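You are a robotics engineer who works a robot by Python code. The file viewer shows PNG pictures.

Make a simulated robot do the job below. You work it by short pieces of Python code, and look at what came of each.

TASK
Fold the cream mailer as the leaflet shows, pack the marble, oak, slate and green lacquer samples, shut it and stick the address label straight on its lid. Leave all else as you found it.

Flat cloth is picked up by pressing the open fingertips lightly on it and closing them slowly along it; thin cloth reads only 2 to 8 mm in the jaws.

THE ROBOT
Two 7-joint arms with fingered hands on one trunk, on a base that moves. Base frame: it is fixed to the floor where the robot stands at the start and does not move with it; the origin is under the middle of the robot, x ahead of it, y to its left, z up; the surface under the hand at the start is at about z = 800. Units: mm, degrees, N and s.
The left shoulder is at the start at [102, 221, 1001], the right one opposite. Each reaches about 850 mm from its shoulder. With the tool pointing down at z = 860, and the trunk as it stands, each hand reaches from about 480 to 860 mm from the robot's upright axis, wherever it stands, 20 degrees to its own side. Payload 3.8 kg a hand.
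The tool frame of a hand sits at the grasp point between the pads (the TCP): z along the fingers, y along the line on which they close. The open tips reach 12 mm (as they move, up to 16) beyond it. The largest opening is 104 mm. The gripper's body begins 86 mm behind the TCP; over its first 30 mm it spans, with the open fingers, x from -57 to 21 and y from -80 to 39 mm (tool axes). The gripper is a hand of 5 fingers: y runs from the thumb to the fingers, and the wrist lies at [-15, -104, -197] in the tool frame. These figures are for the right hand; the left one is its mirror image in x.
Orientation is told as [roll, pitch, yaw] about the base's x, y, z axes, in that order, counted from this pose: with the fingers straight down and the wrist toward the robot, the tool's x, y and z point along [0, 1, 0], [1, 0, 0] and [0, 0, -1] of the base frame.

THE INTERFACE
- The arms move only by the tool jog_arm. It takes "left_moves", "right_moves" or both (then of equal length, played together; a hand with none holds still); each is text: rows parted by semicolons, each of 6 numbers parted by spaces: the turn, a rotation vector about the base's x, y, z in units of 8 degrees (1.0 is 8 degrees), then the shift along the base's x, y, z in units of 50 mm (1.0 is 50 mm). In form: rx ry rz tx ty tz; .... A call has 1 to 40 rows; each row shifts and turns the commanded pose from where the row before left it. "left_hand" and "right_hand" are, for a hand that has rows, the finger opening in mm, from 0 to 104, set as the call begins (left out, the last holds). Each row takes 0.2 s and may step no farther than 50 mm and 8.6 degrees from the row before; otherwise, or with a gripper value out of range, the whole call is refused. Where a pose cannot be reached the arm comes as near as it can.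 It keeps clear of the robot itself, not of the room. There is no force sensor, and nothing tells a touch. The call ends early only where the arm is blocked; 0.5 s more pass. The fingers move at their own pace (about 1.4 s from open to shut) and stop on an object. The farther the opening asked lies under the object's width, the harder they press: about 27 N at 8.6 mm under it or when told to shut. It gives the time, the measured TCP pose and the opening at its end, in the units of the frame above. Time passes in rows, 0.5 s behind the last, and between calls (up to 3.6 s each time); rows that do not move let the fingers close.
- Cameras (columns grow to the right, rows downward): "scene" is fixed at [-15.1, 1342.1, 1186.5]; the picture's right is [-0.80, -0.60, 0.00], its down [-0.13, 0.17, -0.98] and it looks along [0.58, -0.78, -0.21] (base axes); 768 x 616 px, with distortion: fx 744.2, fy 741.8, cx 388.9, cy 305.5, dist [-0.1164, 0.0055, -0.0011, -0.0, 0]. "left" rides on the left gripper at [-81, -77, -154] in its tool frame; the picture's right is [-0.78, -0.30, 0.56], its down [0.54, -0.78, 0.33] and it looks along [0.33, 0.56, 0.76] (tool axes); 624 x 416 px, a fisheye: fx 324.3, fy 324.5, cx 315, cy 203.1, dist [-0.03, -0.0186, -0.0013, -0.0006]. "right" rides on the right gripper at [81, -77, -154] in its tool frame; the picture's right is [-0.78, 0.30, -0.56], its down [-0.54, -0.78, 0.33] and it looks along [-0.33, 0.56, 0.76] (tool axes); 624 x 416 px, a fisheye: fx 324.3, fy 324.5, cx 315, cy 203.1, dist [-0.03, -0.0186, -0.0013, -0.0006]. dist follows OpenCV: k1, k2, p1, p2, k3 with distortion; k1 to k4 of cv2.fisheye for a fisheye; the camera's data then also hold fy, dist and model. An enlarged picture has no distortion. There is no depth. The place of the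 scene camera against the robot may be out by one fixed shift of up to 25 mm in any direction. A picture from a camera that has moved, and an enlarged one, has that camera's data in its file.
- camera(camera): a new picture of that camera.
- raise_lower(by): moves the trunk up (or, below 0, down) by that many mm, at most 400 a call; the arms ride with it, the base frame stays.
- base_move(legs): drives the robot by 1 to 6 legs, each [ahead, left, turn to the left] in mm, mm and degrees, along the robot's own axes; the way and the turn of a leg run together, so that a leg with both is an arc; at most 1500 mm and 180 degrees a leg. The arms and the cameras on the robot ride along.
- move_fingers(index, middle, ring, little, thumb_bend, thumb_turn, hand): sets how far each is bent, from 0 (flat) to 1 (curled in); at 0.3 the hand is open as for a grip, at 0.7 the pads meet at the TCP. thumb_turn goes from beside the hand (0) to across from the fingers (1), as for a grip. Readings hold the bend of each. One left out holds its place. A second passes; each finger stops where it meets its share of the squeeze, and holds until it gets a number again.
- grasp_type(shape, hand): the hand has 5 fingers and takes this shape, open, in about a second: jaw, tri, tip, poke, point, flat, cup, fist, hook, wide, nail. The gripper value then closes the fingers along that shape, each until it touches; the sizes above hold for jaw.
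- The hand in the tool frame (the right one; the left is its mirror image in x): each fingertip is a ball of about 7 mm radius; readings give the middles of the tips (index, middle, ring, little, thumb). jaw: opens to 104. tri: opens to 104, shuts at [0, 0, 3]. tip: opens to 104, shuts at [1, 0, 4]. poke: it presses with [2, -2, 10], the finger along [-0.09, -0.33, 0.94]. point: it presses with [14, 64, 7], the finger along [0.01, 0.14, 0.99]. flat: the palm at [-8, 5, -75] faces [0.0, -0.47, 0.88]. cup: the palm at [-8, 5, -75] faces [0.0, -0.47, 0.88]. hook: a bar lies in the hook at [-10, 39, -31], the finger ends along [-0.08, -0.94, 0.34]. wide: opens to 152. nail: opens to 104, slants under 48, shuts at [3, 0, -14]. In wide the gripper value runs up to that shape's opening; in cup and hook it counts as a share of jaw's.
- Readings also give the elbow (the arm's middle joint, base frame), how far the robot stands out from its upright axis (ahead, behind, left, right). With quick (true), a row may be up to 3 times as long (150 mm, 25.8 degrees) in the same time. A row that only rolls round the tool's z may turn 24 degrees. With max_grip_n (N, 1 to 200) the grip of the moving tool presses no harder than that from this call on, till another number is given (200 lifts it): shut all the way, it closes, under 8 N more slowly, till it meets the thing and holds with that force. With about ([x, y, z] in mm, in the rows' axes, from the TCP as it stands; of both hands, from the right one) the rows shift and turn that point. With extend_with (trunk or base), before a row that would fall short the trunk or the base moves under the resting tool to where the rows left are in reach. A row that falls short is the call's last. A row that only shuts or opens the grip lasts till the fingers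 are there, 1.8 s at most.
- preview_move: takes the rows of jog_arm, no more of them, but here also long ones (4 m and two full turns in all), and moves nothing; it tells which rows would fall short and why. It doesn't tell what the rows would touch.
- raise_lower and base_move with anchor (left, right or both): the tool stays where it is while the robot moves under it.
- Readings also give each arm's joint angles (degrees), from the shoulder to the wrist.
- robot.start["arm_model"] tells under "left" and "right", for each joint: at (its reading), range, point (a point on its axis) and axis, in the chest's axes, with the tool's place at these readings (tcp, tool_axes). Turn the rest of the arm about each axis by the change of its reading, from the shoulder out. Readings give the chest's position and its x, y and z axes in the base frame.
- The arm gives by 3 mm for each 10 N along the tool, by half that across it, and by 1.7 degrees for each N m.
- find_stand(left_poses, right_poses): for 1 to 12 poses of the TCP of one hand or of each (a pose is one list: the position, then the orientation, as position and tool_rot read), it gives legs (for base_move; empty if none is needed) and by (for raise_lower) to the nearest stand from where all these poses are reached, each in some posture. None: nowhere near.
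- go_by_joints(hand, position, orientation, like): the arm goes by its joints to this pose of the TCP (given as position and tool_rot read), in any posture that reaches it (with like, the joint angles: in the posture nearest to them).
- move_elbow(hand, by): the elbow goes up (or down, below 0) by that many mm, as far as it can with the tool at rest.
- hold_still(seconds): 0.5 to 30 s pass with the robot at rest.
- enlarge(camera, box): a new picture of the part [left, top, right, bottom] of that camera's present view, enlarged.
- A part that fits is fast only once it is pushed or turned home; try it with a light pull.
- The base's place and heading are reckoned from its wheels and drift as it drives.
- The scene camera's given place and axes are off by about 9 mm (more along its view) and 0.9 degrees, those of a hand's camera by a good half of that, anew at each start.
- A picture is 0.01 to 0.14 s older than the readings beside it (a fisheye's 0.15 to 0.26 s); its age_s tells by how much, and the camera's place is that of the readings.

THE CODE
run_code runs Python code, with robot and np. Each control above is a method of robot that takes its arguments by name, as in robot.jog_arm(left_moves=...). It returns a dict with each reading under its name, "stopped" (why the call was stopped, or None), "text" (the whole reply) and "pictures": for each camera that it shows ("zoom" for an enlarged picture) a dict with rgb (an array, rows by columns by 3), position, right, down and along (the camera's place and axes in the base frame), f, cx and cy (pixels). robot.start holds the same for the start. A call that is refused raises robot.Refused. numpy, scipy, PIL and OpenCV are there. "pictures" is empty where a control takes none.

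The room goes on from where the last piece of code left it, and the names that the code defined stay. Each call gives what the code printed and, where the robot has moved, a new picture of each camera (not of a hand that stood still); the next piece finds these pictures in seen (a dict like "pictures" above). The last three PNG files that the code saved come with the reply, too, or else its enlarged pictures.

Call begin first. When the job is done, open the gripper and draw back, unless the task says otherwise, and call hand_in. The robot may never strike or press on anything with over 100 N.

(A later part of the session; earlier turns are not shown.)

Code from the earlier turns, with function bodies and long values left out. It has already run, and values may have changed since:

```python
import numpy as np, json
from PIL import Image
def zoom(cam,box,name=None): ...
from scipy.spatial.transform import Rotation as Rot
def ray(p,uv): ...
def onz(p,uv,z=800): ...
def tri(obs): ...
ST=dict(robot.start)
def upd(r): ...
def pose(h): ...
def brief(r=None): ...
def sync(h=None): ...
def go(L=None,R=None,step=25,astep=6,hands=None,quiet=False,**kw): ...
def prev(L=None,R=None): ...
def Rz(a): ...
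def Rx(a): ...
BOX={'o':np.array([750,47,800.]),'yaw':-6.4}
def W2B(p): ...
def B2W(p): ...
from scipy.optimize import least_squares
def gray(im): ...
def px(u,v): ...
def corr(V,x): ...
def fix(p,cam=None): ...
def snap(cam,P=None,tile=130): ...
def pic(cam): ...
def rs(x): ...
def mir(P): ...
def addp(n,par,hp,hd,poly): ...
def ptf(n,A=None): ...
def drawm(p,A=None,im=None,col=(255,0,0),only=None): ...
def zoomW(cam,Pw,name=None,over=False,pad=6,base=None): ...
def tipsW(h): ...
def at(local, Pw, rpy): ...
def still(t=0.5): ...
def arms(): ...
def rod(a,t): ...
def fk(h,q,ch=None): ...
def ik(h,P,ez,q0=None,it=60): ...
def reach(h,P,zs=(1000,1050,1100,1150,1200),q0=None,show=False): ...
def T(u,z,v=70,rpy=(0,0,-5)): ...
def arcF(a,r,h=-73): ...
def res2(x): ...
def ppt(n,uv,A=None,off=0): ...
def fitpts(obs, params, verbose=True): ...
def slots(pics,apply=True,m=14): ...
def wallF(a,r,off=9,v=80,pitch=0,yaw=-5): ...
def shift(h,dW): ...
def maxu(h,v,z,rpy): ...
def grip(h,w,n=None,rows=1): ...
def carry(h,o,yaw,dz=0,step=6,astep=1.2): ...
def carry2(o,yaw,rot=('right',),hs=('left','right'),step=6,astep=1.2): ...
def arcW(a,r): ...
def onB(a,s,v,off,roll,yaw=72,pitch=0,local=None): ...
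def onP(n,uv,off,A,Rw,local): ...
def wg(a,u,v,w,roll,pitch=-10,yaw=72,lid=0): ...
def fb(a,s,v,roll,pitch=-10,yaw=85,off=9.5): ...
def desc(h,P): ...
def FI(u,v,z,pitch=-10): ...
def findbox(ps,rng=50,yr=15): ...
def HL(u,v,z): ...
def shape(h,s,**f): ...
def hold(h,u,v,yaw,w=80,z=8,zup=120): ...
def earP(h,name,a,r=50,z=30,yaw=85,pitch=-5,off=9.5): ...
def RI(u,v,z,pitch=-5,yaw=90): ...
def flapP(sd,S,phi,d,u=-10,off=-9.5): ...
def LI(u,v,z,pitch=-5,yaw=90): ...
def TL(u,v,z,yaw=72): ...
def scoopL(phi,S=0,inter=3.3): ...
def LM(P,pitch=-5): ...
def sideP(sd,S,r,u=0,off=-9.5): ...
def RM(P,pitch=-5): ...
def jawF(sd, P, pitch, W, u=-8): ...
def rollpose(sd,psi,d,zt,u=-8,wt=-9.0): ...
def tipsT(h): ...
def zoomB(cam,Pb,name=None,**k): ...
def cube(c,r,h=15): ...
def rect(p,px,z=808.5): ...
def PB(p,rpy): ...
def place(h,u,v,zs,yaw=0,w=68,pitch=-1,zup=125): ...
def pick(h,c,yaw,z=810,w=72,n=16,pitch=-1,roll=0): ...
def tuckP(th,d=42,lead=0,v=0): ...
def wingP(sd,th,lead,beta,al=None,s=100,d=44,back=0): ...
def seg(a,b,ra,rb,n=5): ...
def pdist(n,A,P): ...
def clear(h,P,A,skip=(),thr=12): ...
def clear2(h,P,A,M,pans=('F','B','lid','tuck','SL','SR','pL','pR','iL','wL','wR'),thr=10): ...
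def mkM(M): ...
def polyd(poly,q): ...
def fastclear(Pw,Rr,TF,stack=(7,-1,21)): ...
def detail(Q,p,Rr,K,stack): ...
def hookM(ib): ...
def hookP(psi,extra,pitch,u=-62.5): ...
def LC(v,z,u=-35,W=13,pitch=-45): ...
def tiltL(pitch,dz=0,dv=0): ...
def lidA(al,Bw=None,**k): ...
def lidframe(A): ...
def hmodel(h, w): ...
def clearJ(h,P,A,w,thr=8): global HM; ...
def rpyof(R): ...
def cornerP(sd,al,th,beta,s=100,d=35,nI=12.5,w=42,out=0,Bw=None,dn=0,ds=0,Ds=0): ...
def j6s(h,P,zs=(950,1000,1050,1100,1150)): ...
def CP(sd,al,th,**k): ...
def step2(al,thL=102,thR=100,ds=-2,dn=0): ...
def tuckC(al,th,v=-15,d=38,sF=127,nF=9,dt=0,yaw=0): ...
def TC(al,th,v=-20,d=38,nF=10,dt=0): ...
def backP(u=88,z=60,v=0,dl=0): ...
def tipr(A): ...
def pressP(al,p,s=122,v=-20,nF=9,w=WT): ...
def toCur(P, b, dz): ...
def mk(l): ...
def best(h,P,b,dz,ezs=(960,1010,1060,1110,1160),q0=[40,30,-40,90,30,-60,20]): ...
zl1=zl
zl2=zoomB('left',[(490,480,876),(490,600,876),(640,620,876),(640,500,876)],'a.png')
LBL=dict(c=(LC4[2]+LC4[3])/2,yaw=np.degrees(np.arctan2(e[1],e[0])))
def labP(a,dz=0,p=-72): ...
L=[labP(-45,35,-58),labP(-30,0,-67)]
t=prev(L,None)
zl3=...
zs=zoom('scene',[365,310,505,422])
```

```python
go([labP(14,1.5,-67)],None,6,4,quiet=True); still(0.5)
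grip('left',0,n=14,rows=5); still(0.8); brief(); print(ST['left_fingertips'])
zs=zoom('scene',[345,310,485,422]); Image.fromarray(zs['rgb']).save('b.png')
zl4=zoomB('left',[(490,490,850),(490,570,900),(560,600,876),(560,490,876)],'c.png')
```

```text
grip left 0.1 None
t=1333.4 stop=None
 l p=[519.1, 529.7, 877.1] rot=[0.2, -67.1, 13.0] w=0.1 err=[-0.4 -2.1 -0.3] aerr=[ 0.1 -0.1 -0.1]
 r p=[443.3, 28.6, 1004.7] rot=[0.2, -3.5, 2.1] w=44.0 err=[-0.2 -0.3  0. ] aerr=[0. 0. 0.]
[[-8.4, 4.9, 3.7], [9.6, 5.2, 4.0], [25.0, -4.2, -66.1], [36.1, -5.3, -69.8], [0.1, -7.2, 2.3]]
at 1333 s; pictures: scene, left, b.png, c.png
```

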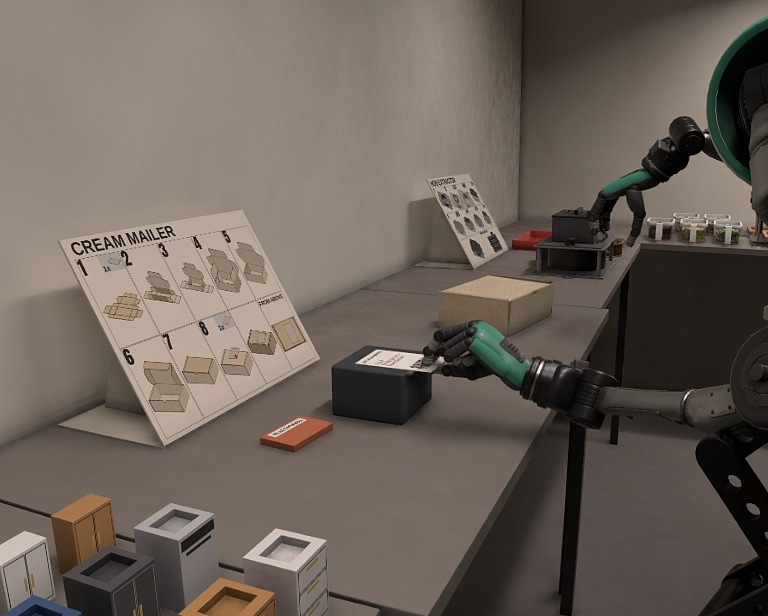

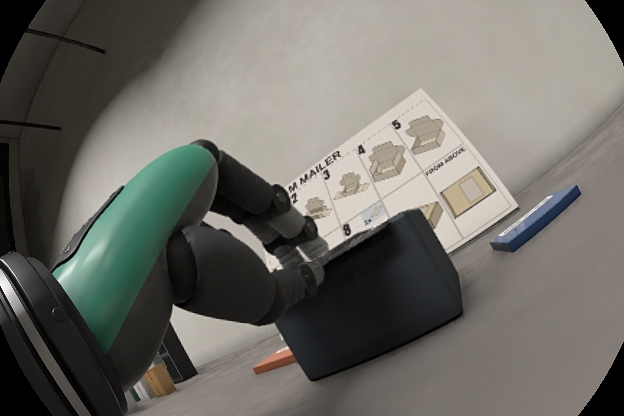

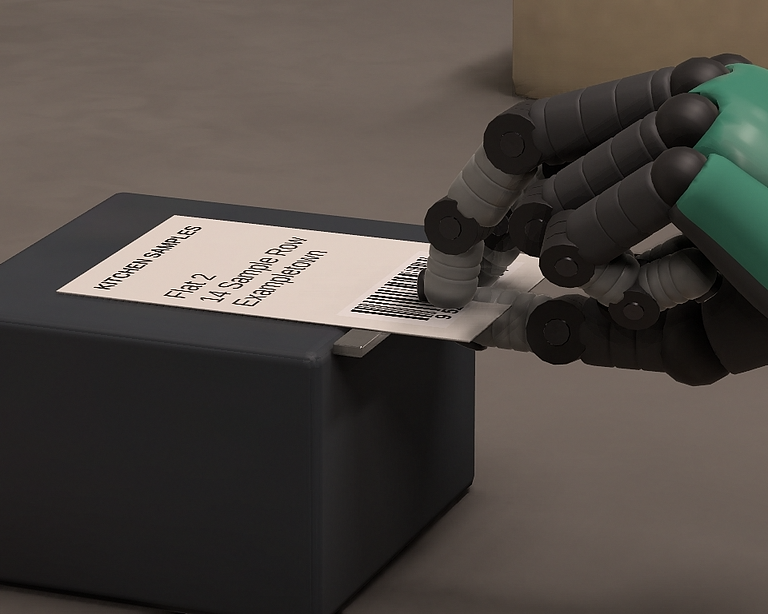

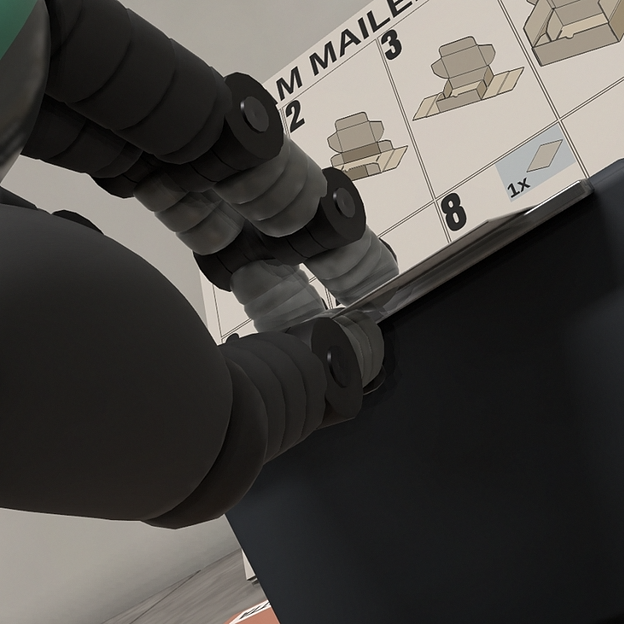

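```python
go([labP(14.5,7,-67),labP(15,14,-67)],None,2,4); still(0.8); print(ST['left_fingertips'])
zs=zoom('scene',[325,290,485,418]); Image.fromarray(zs['rgb']).save('b.png')
zl4=zoomB('left',[(490,490,850),(490,570,900),(630,600,876),(630,490,876)],'c.png')
```

```text
t=1335.3 stop=None
 l p=[519.4, 531.7, 888.8] rot=[0.3, -67.0, 13.0] w=0.0 err=[-1.1 -0.3 -1.1] aerr=[ 0.1  0.  -0. ]
 r p=[443.3, 28.7, 1004.7] rot=[0.2, -3.5, 2.1] w=44.0 err=[-0.2 -0.2  0. ] aerr=[0. 0. 0.]
[[-8.2, 4.1, 3.6], [9.7, 3.4, 3.7], [25.0, -4.2, -66.1], [36.1, -5.3, -69.8], [1.4, -7.4, 1.9]]
at 1336 s; pictures: scene, left, b.png, c.png
```

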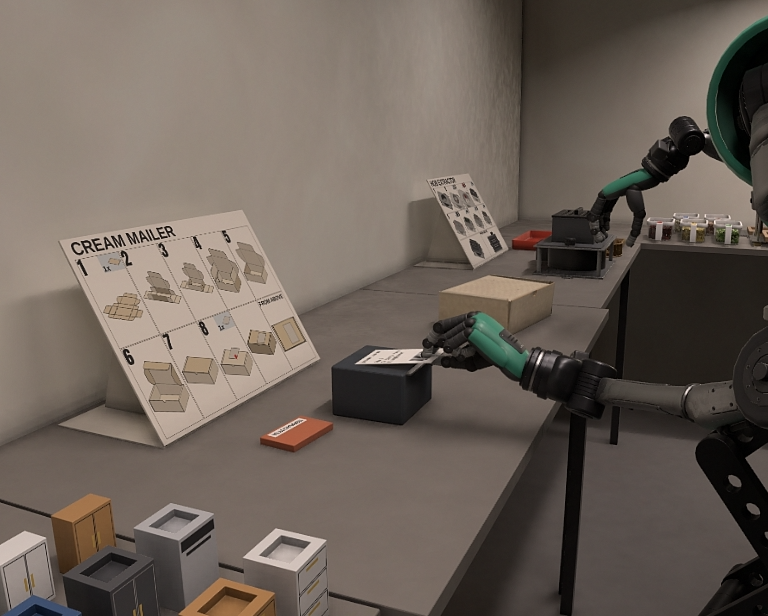

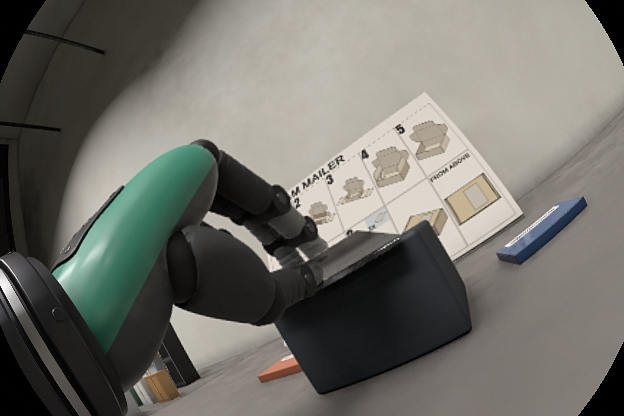

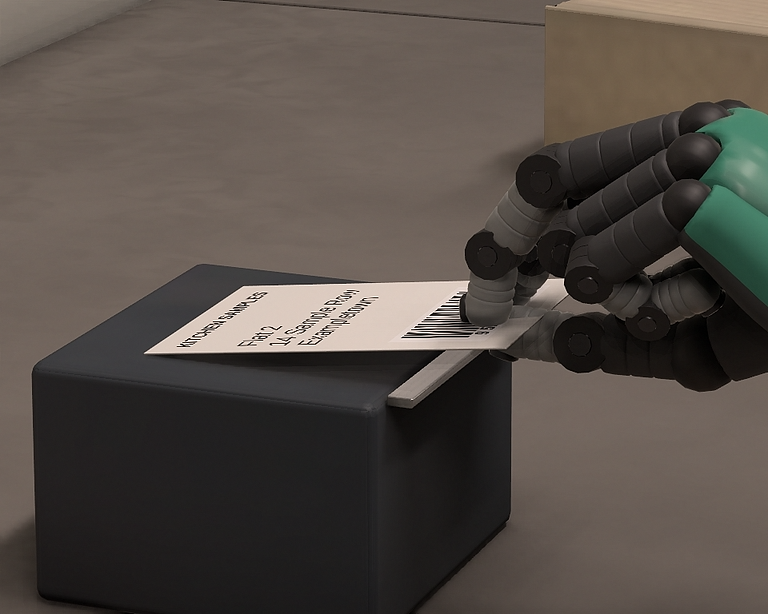

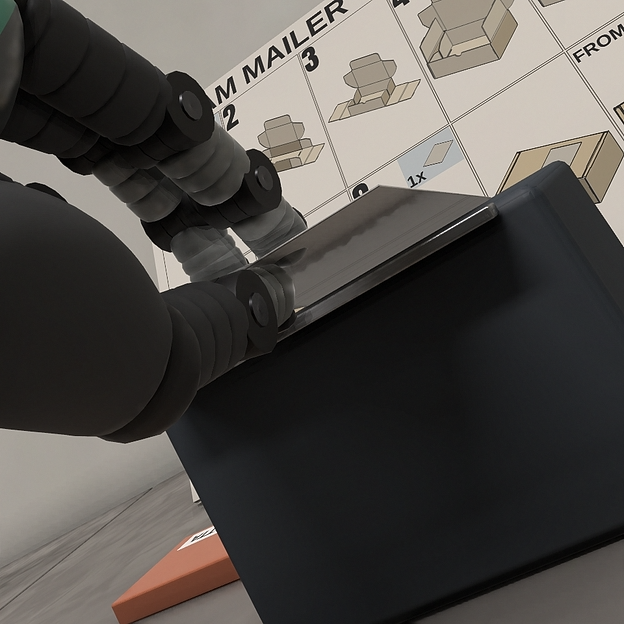

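```python
go([labP(16.5,24,-67),labP(19,34,-67),labP(22,44,-67),labP(22,60,-67),labP(20,75,-67)],None,4,4); still(1.0); print(ST['left_fingertips'])
zs=zoom('scene',[325,260,505,404]); Image.fromarray(zs['rgb']).save('b.png')
p,R_=pose('left')
zl4=zoomB('left',[p+[-20,-50,10],p+[-30,50,10],p+[110,70,-50],p+[130,-20,-50]],'c.png')
```

```text
t=1339.8 stop=None
 l p=[524.2, 532.0, 951.4] rot=[0.1, -66.9, 13.3] w=0.0 err=[-1.1 -1.2  0.5] aerr=[0.  0.1 0.1]
 r p=[443.4, 28.7, 1004.7] rot=[0.2, -3.5, 2.1] w=44.0 err=[-0.1 -0.2  0. ] aerr=[0. 0. 0.]
[[-8.2, 4.1, 3.6], [8.1, 5.6, 3.7], [25.0, -4.2, -66.1], [36.1, -5.3, -69.8], [1.0, -6.0, 2.5]]
at 1341 s; pictures: scene, left, b.png, c.png
```

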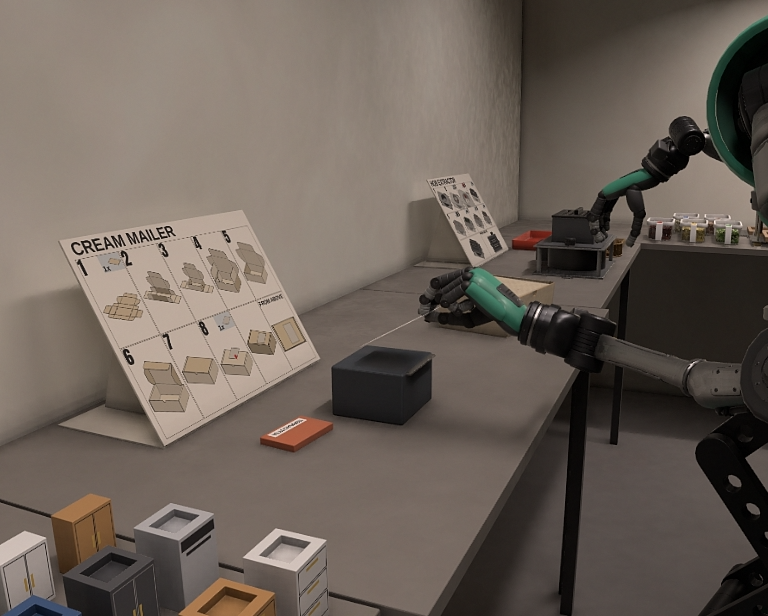

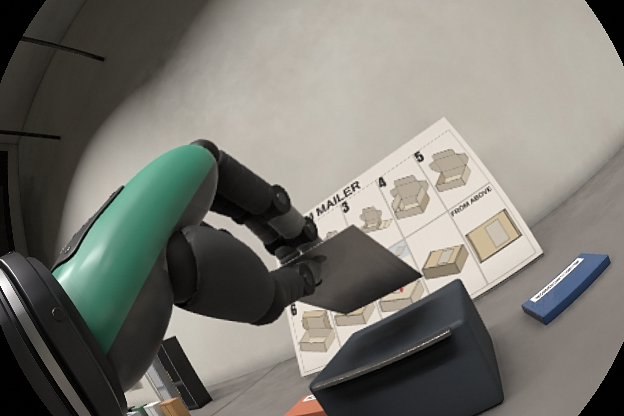

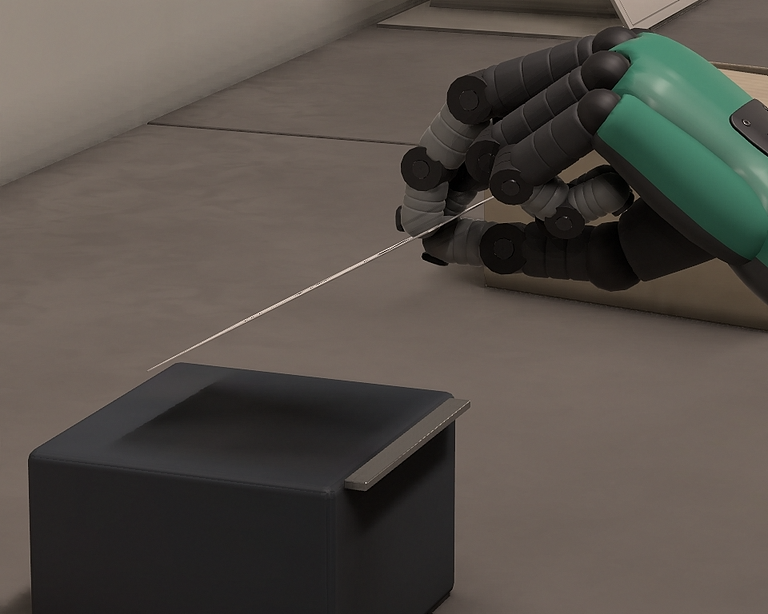

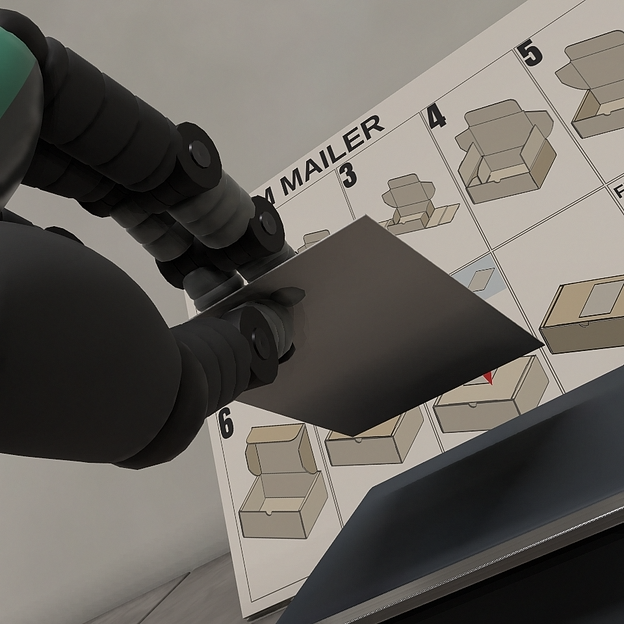

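```python
LCOR={'FL':(57.2,38.1),'FR':(57.2,-38.1),'NR':(-57.2,-38.1),'NL':(-57.2,38.1)}
def fitlab(obs,P,x0=None,lines=(),wp=0.5):
    # label pose in the tool frame P; a axis ~ tool z, b axis ~ tool x, normal ~ tool y
    Rn=np.array([[0,1,0],[0,0,1],[1,0,0.]])
    def pose_(x): return P[0]+P[1]@x[:3],P[1]@Rot.from_rotvec(np.radians(x[3:])).as_matrix()@Rn
    def f(x):
        c,Rl=pose_(x); out=[]
        for pic,px,k in obs:
            X=c+Rl@np.r_[LCOR[k],0]; out+=list(np.cross(X-pic['position'],ray(pic,px)))
        for pic,px,k1,k2 in lines:
            X1=c+Rl@np.r_[LCOR[k1],0]; X2=c+Rl@np.r_[LCOR[k2],0]; n=np.cross(X2-X1,ray(pic,px)); out.append((X1-pic['position'])@n/np.linalg.norm(n))
        out.append(wp*((P[0]+P[1]@[0,-1,3]-c)@Rl[:,2]))
        return np.array(out)
    s=least_squares(f,np.array([0,-3,48,5,0,0.]) if x0 is None else x0); c,Rl=pose_(s.x)
    print('x',np.round(s.x,1),'maxres',np.abs(s.fun).max().round(1),'pinch at',np.round(Rl.T@(P[0]+P[1]@[0,-1,3]-c),1))
    print('centre',np.round(c,1),'yaw/tilt/roll',np.round(Rot.from_matrix(Rl).as_euler('ZYX',degrees=True),1))
    return s.x,c,Rl
X0=fitlab([(zl4,(365,214),'NR'),(zl4,(543,344),'FR'),(zl4,(353,436),'FL')],pose('left'),lines=[(zl4,(195,317),'NR','NL'),(zl4,(230,402),'FL','NL')])
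go([labP(0,120,-70)],None,8,4); still(1.0); arms()
p,R_=pose('left')
zl5=zoomB('left',[p+[-20,-50,10],p+[-30,50,10],p+[110,70,-50],p+[130,-20,-50]],'c.png')
```

```text
x [ 1.5 -7.  48.7  6.5 -0.2  0.9] maxres 0.7 pinch at [-46.1  -1.6   0.8]
centre [564.9 543.3 925.8] yaw/tilt/roll [13.3 29.6  0.9]
t=1342.6 stop=None
 l p=[505.1, 527.5, 995.3] rot=[-0.1, -70.0, 13.4] w=0.0 err=[-0.7 -1.  -0.4] aerr=[-0. -0.  0.]
 r p=[443.3, 28.7, 1004.7] rot=[0.2, -3.5, 2.1] w=44.0 err=[-0.2 -0.2  0. ] aerr=[0. 0. 0.]
left elbow [15.1, 677.1, 987.1] q [-22.3, 31.9, -15.3, 126.4, -91.4, -51.3, 103.3]
right elbow [76.4, -176.9, 1088.3] q [20.3, 60.2, -16.7, 132.7, 45.0, -78.0, 37.3]
at 1344 s; pictures: scene, left, c.png
```

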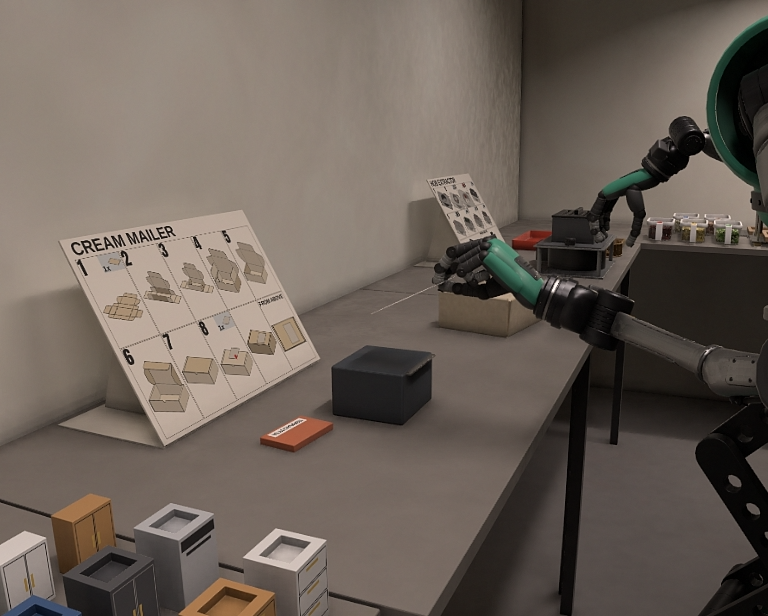

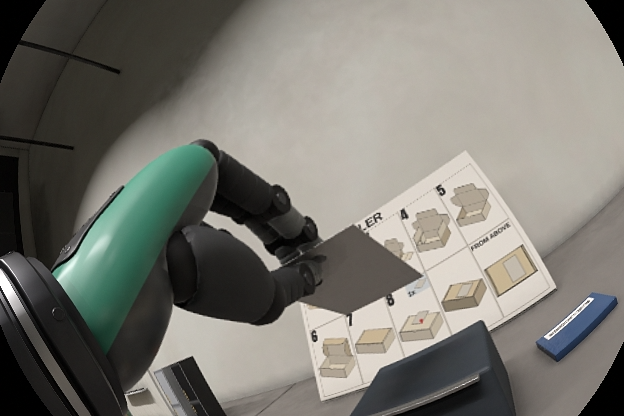

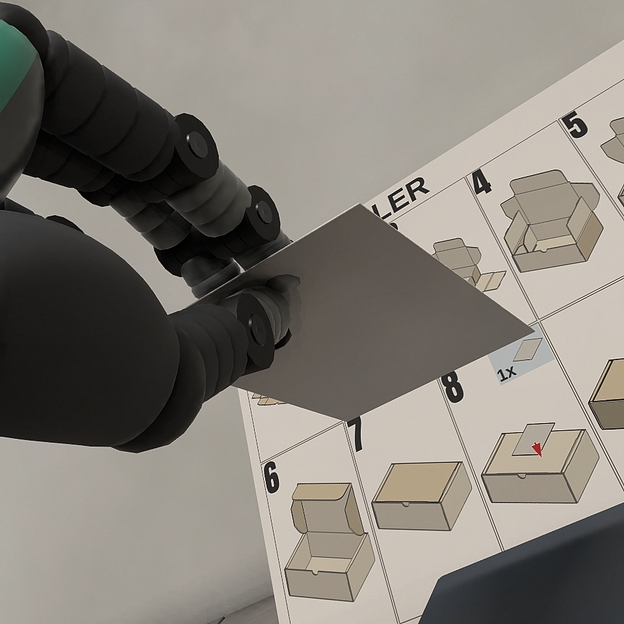

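```python
r=upd(robot.base_move(legs=[[0,-284,0],[163,0,0]])); print(r.get('stopped')); still(1.0); sync('left'); sync('right'); brief(); arms(); print(ST['robot x, y, heading'])
zr=zoomW('right',[(-85,-115,0),(-85,115,0),(80,115,80),(80,-115,80),(-85,115,80)],'a.png',over=True)
```

```text
None
t=1348.9 stop=None
 l p=[633.6, 227.2, 995.7] rot=[-0.3, -70.0, 13.6] w=0.0 err=[0. 0. 0.] aerr=[0. 0. 0.]
 r p=[574.1, -270.6, 1004.1] rot=[0.2, -3.4, 2.2] w=44.0 err=[0. 0. 0.] aerr=[0. 0. 0.]
left elbow [143.2, 376.4, 989.9] q [-22.3, 31.9, -15.3, 126.4, -91.4, -51.3, 103.3]
right elbow [204.9, -475.8, 1091.0] q [20.3, 60.2, -16.7, 132.7, 45.0, -78.1, 37.3]
[160.4, 1.3, -6.3]
at 1349 s; pictures: scene, right, left, a.png
```

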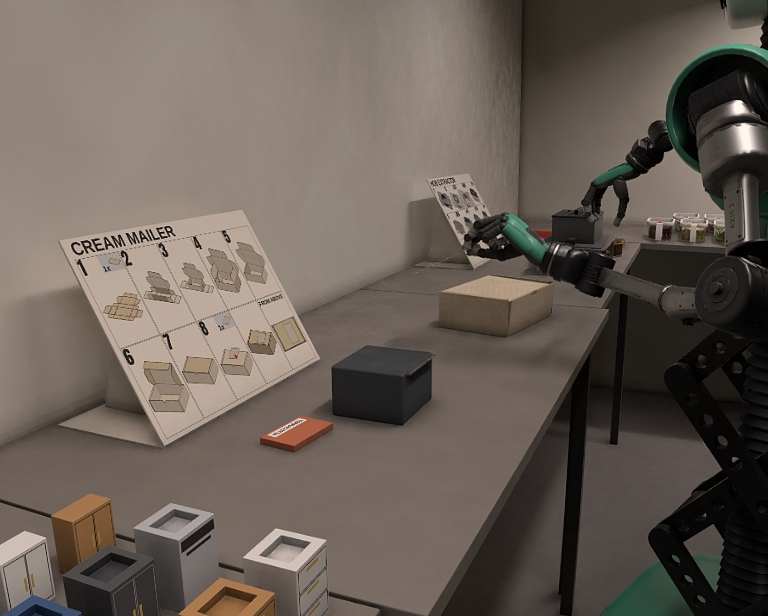

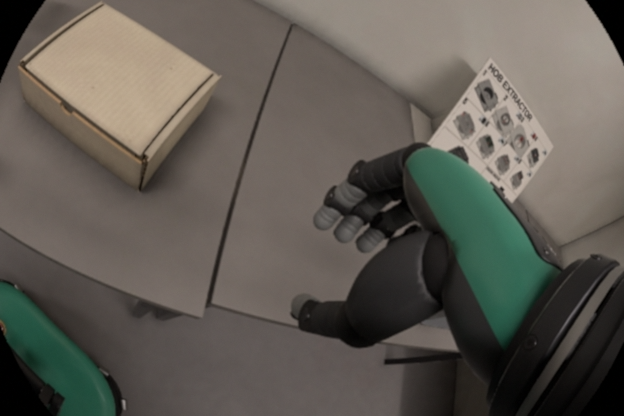

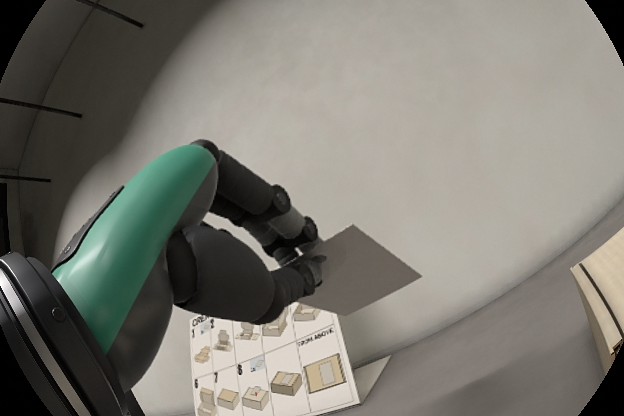

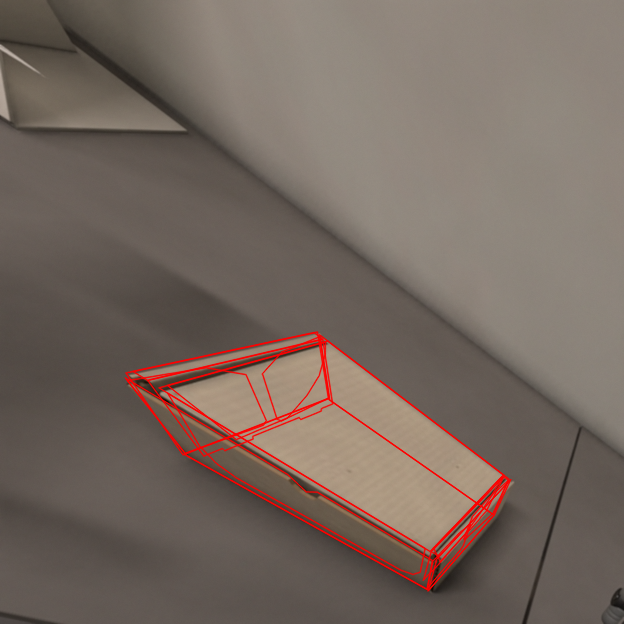

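```python
tips=shape('right','poke')
xl=X0[0]; Rn_=np.array([[0,1,0],[0,0,1],[1,0,0.]])
def toolFor(tau,pitch=None,dz=0,du=0,dv=0,dyaw=0,x=None):
    # hand pose that puts the label's far edge at its place on the lid, label tilted by tau
    x=xl if x is None else x
    Rl=Rz(BOX['yaw']+dyaw)@Rot.from_euler('y',tau,degrees=True).as_matrix()
    far=W2B((58+du,-19.5+dv,77.8+dz)); c=far-Rl@np.array([57.2,0,0])
    Rt_l=Rot.from_rotvec(np.radians(x[3:])).as_matrix()@Rn_
    Rt=Rl@Rt_l.T; p=c-Rt@x[:3]
    if pitch is not None:
        pin=p+Rt@np.array([0,-1,3.]); cur=-90+np.degrees(np.arcsin(-Rt[2,2]))
        Rt=Rot.from_rotvec(Rl[:,1]*np.radians(pitch-cur)).as_matrix()@Rt; p=pin-Rt@np.array([0,-1,3.])
    return p,Rt
PL=toolFor(24,dz=30); print(rpyof(PL[1]),np.round(B2W(PL[0])))
def pokeP(u,v,z,yaw=60,pitch=0): return at(tips[0],(u,v,z),(0,pitch,yaw))
PR=pokeP(55,-75,185)
print(prev([(PL[0]+[0,0,50],PL[1])],[PR])[:40]); j6s('left',PL); j6s('right',PR)
print('right cam',np.round(B2W(PR[0]+PR[1]@[81,-77,-154])))
```

```text
right poke [[2.6, -1.2, 1.9], [-8.9, -3.8, -46.9], [-24.6, -6.4, -55.1], [-37.2, -8.7, -60.9], [5.7, -3.4, -40.3]]
[ -2.6 -72.5   5. ] [-39. -21. 152.]
PREV 5 every row is in reach
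left fingertips at the last pose, as now bent (base frame): [[674.0, -39.0, 1005.0], [673.0, -21.0, 1005.0], [603.0, -9.0, 1018.0], [599.0, 3.0, 1018.0], [669.0, -30.0, 996.0]]
right fingertips at the last pose, as now bent (base frame): [[762.0, -82.0, 984.0], [771.0, -91.0, 1034.0], [784.0, -101.0, 1042.0], [794.0, -108.0, 1048.0], [759.0, -83.0, 1028.0]]
every row is in reach
left fingertips at
 950:q6=-68,j2/38 1000:q6=-88,j6/26 1050:q6=-101,j6/13 1100:q6=-111,j6/3 1150:q6=-118,j6/-3
 950:x 1000:x 1050:x 1100:q6=-81,j2/28 1150:q6=-67,j2/40
right cam [ -51. -101.  341.]
at 1351 s; pictures: scene, right
```

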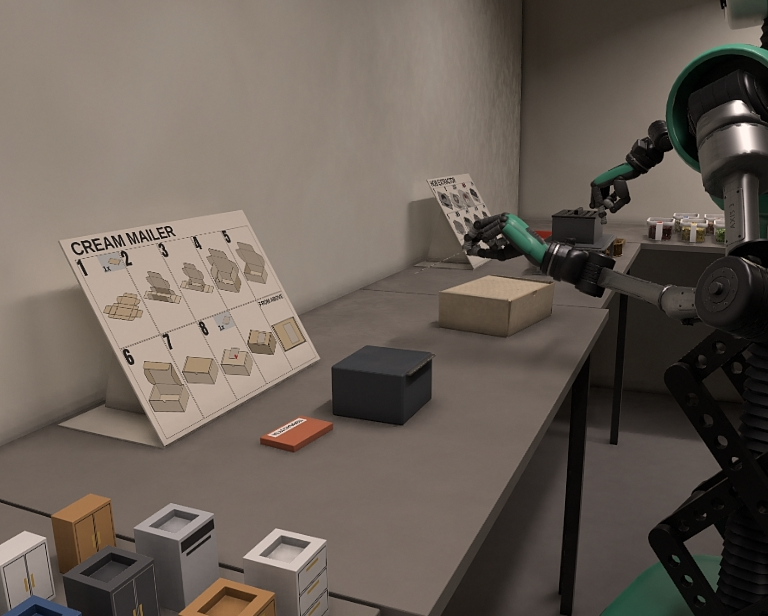

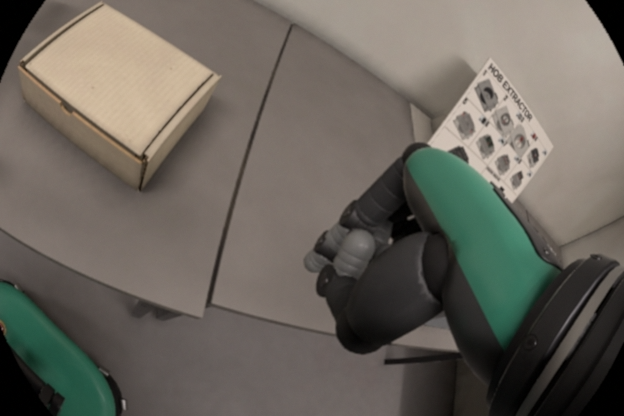

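```python
go(None,[PR],20,6); still(1.2); arms()
TOP=[(-85,-115,80),(-85,115,80),(80,115,80),(80,-115,80)]
zr=zoomW('right',TOP,'a.png'); Image.fromarray(drawm(zr,only=['lid','pL','pR','F'])).save('b.png')
```

```text
t=1354.7 stop=None
 l p=[633.8, 227.5, 995.5] rot=[-0.4, -69.9, 13.7] w=0.0 err=[ 0.2  0.3 -0.2] aerr=[-0.1  0.1  0. ]
 r p=[766.1, -81.7, 987.1] rot=[0.1, 0.0, 61.8] w=0.2 err=[-0.5  1.4  0.2] aerr=[ 0.   0.1 -0.2]
left elbow [143.2, 376.4, 989.9] q [-22.3, 31.9, -15.3, 126.5, -91.4, -51.3, 103.3]
right elbow [424.4, -288.1, 1115.8] q [66.7, 11.4, -43.1, 58.8, 67.4, -76.6, -38.4]
at 1356 s; pictures: scene, right, a.png, b.png
```

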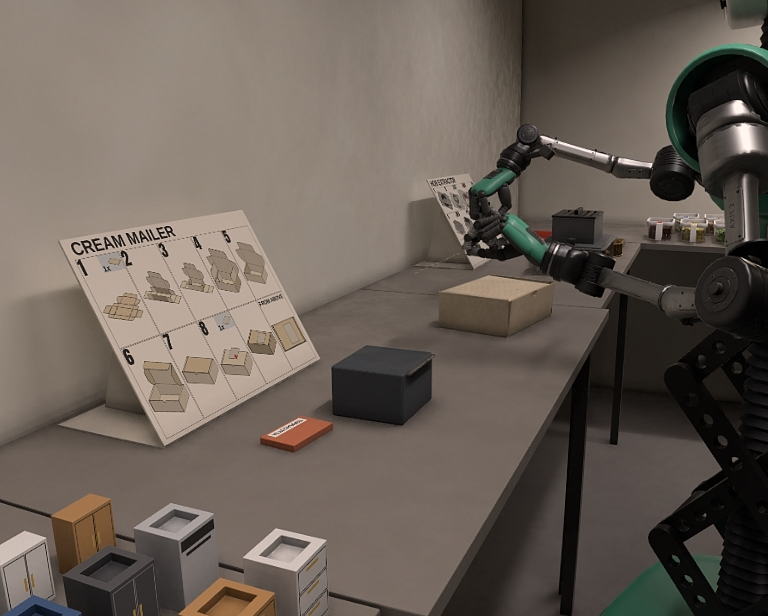

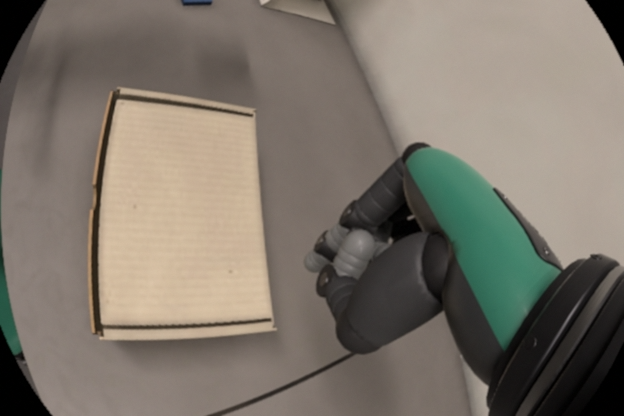

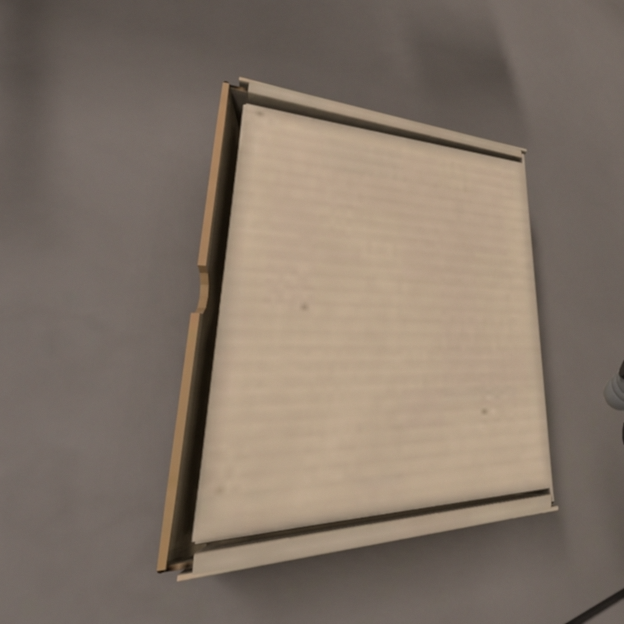

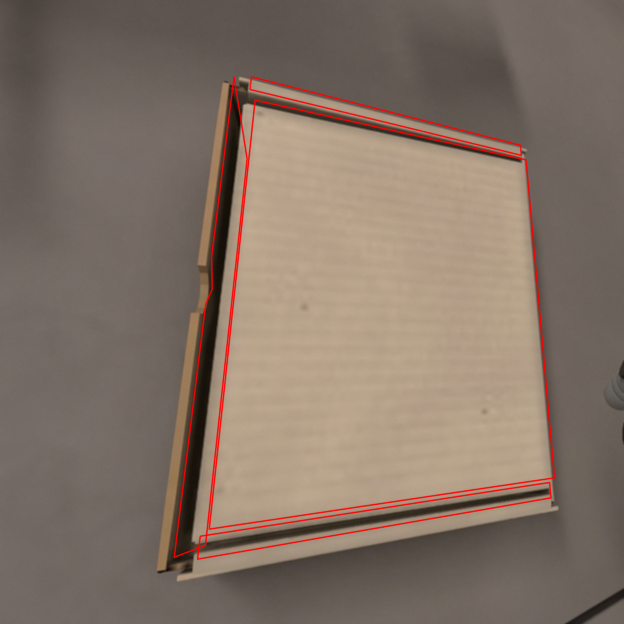

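```python
def boxfit(z,px,zt=77.5):
    Wp=np.array([(-78,114.5),(78,114.5),(78,-114.5),(-78,-114.5)])
    Q=np.array([onz(z,q,800+zt)[:2] for q in px]); c=Q.mean(0); M=(Q-c).T@Wp
    yaw=np.degrees(np.arctan2(M[1,0]-M[0,1],M[0,0]+M[1,1])); Ql=(Q-c)@Rz(yaw)[:2,:2]
    print('centre',np.round(c,1),'yaw',round(yaw,2),np.round(Ql,1).tolist()); return c,yaw
c,yw=boxfit(zr,[(239,78),(526,149),(558,510),(178,581)])
print([np.round(B2W(onz(zr,q,z_)),1) for q,z_ in (((243,104),875),((522,162),878),((550,488),878),((193,542),875))])
print(BOX)
BOX.update(o=np.r_[c,800],yaw=yw)
PL=toolFor(24,dz=30)
go([(PL[0]+[0,0,45],PL[1]),PL],None,12,4); still(1.2); arms()
zr=zoomW('right',TOP,'a.png')
p,R_=pose('left')
zl5=zoomB('left',[p+[-20,-50,10],p+[-30,50,10],p+[110,70,-70],p+[130,-70,-70]],'c.png')
zs=zoomW('scene',[(-110,-113,0),(80,113,0),(80,113,200),(-110,-113,200)],'b.png')
```

```text
centre [705.9 -14.6] yaw 1.98 [[-78.4, 114.7], [78.5, 115.5], [78.3, -115.3], [-78.4, -114.9]]
[array([-76.1,  96.9,  75. ]), array([74.1, 99.1, 78. ]), array([  74. , -108.2,   78. ]), array([ -76. , -106.9,   75. ])]
{'o': array([706.08851707,  -9.93043798, 800.        ]), 'yaw': np.float64(2.014696794636326)}
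t=1361.7 stop=None
 l p=[668.6, -35.8, 953.3] rot=[-1.8, -72.4, 4.4] w=1.6 err=[0.6 1.2 0.9] aerr=[0.2 0.1 0.2]
 r p=[766.3, -82.0, 986.8] rot=[0.1, 0.0, 61.8] w=0.2 err=[-0.3  1.1 -0.1] aerr=[ 0.   0.1 -0.2]
left elbow [271.0, 244.8, 940.7] q [10.9, 10.5, -51.9, 94.1, -99.6, -62.6, 100.8]
right elbow [424.4, -288.1, 1115.8] q [66.7, 11.4, -43.1, 58.7, 67.4, -76.6, -38.4]
at 1363 s; pictures: scene, left, a.png, c.png, b.png
```

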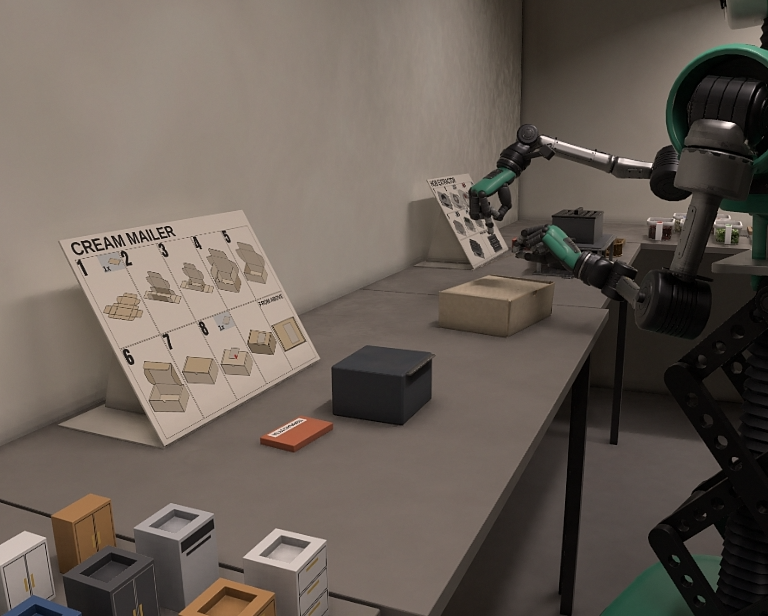

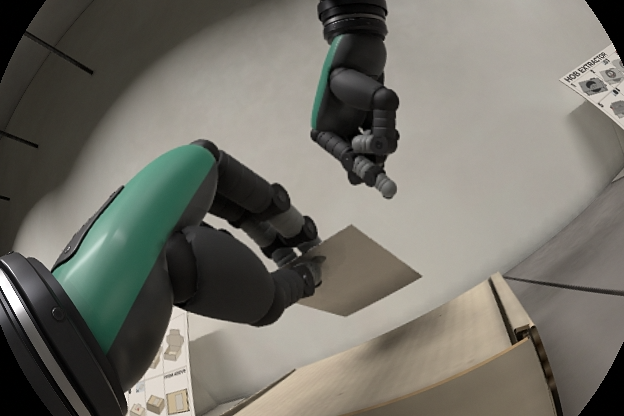

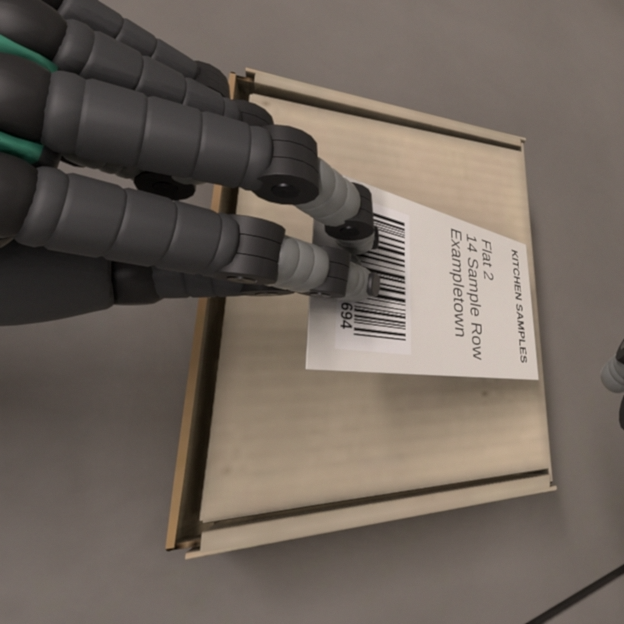

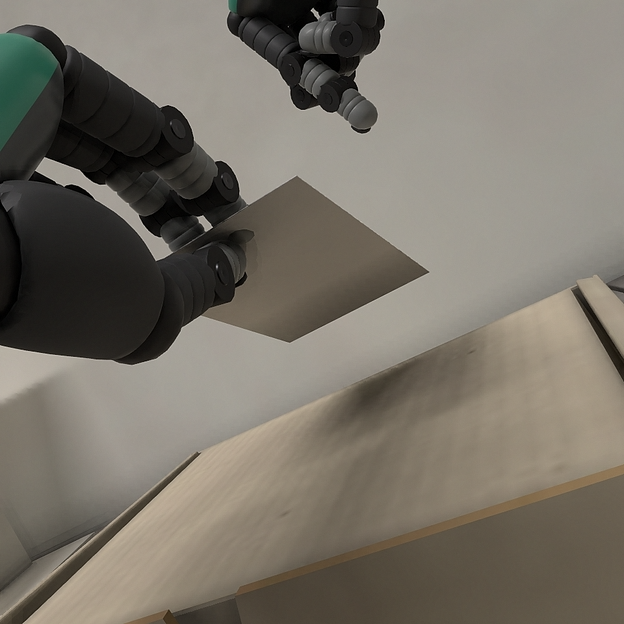

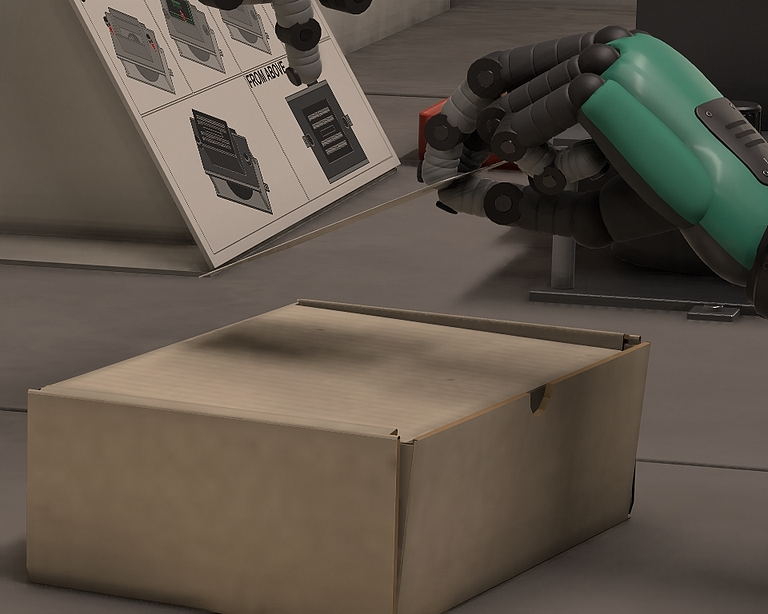

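```python
c,yw=boxfit(zr,[(246,69),(525,139),(557,489),(187,557)])
oRr=[(zr,(525,243),'FL'),(zr,(538,380),'FR'),(zr,(306,369),'NR')]; oLl=[(zl5,(297,176),'NR'),(zl5,(429,271),'FR'),(zl5,(290,342),'FL')]
def rep(X):
    x,c,Rl=X; print('   corners W',{k:np.round(B2W(c+Rl@np.r_[v,0]),1).tolist() for k,v in LCOR.items()},'yaw rel',round(Rot.from_matrix(Rl).as_euler('ZYX',degrees=True)[0]-BOX['yaw'],2))
rep(fitlab(oLl,pose('left'))); rep(fitlab(oRr,pose('left'),lines=[(zr,(356,182),'FL','NL')])); X1=fitlab(oRr+oLl,pose('left'),lines=[(zr,(356,182),'FL','NL')]); rep(X1)
```

```text
centre [706.  -14.5] yaw 1.97 [[-78.3, 114.7], [78.1, 114.6], [78.5, -114.9], [-78.3, -114.3]]
x [ 1.  -6.7 48.1  6.9 -0.4  0.2] maxres 0.2 pinch at [-45.4  -1.4   0.3]
centre [712.4 -33.1 932.1] yaw/tilt/roll [ 2.1 24.5 -0.5]
   corners W {'FL': [57.7, 19.5, 108.1], 'FR': [58.2, -56.7, 108.8], 'NR': [-45.9, -57.0, 156.2], 'NL': [-46.4, 19.2, 155.5]} yaw rel 0.12
x [-1.1 -6.  46.5  6.6  0.1  0.4] maxres 0.5 pinch at [-43.8   1.1  -0. ]
centre [711.2 -35.3 933.3] yaw/tilt/roll [ 2.6 24.2 -0.2]
   corners W {'FL': [56.3, 17.8, 109.8], 'FR': [57.3, -58.4, 110.0], 'NR': [-47.0, -59.6, 156.9], 'NL': [-48.0, 16.6, 156.6]} yaw rel 0.66
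x [-0.  -7.2 47.1  6.5 -0.1  0.1] maxres 1.1 pinch at [-44.5  -0.1   1.2]
centre [711.4 -34.3 932. ] yaw/tilt/roll [ 2.4 24.1 -0.5]
   corners W {'FL': [56.7, 18.6, 108.4], 'FR': [57.5, -57.6, 109.0], 'NR': [-46.9, -58.3, 155.6], 'NL': [-47.8, 17.9, 155.1]} yaw rel 0.42
at 1363 s; pictures: none, as the robot has not moved
```

```python
go([toolFor(24,dz=12,dyaw=-0.2,du=0.7),toolFor(24,dz=2.5,dyaw=-0.2,du=0.7)],None,5,3); still(1.2); arms()
zr=zoomW('right',TOP,'a.png')
p,R_=pose('left')
zl5=zoomB('left',[p+[-20,-50,10],p+[-30,50,10],p+[110,70,-55],p+[130,-50,-55]],'c.png')
zs=zoomW('scene',[(-110,-113,60),(80,113,60),(80,113,150),(-110,-113,150)],'b.png')
```

```text
t=1364.3 stop=None
 l p=[669.2, -35.8, 925.5] rot=[-1.8, -72.4, 4.3] w=1.6 err=[0.5 0.8 0.6] aerr=[0.2 0.1 0.3]
 r p=[766.3, -82.1, 986.8] rot=[0.1, 0.0, 61.8] w=0.2 err=[-0.3  1.  -0.1] aerr=[ 0.   0.1 -0.2]
left elbow [271.5, 242.4, 939.6] q [11.7, 10.0, -53.1, 88.4, -101.7, -64.5, 105.8]
right elbow [424.4, -288.1, 1115.8] q [66.7, 11.4, -43.1, 58.7, 67.4, -76.6, -38.4]
at 1366 s; pictures: scene, left, a.png, c.png, b.png
```

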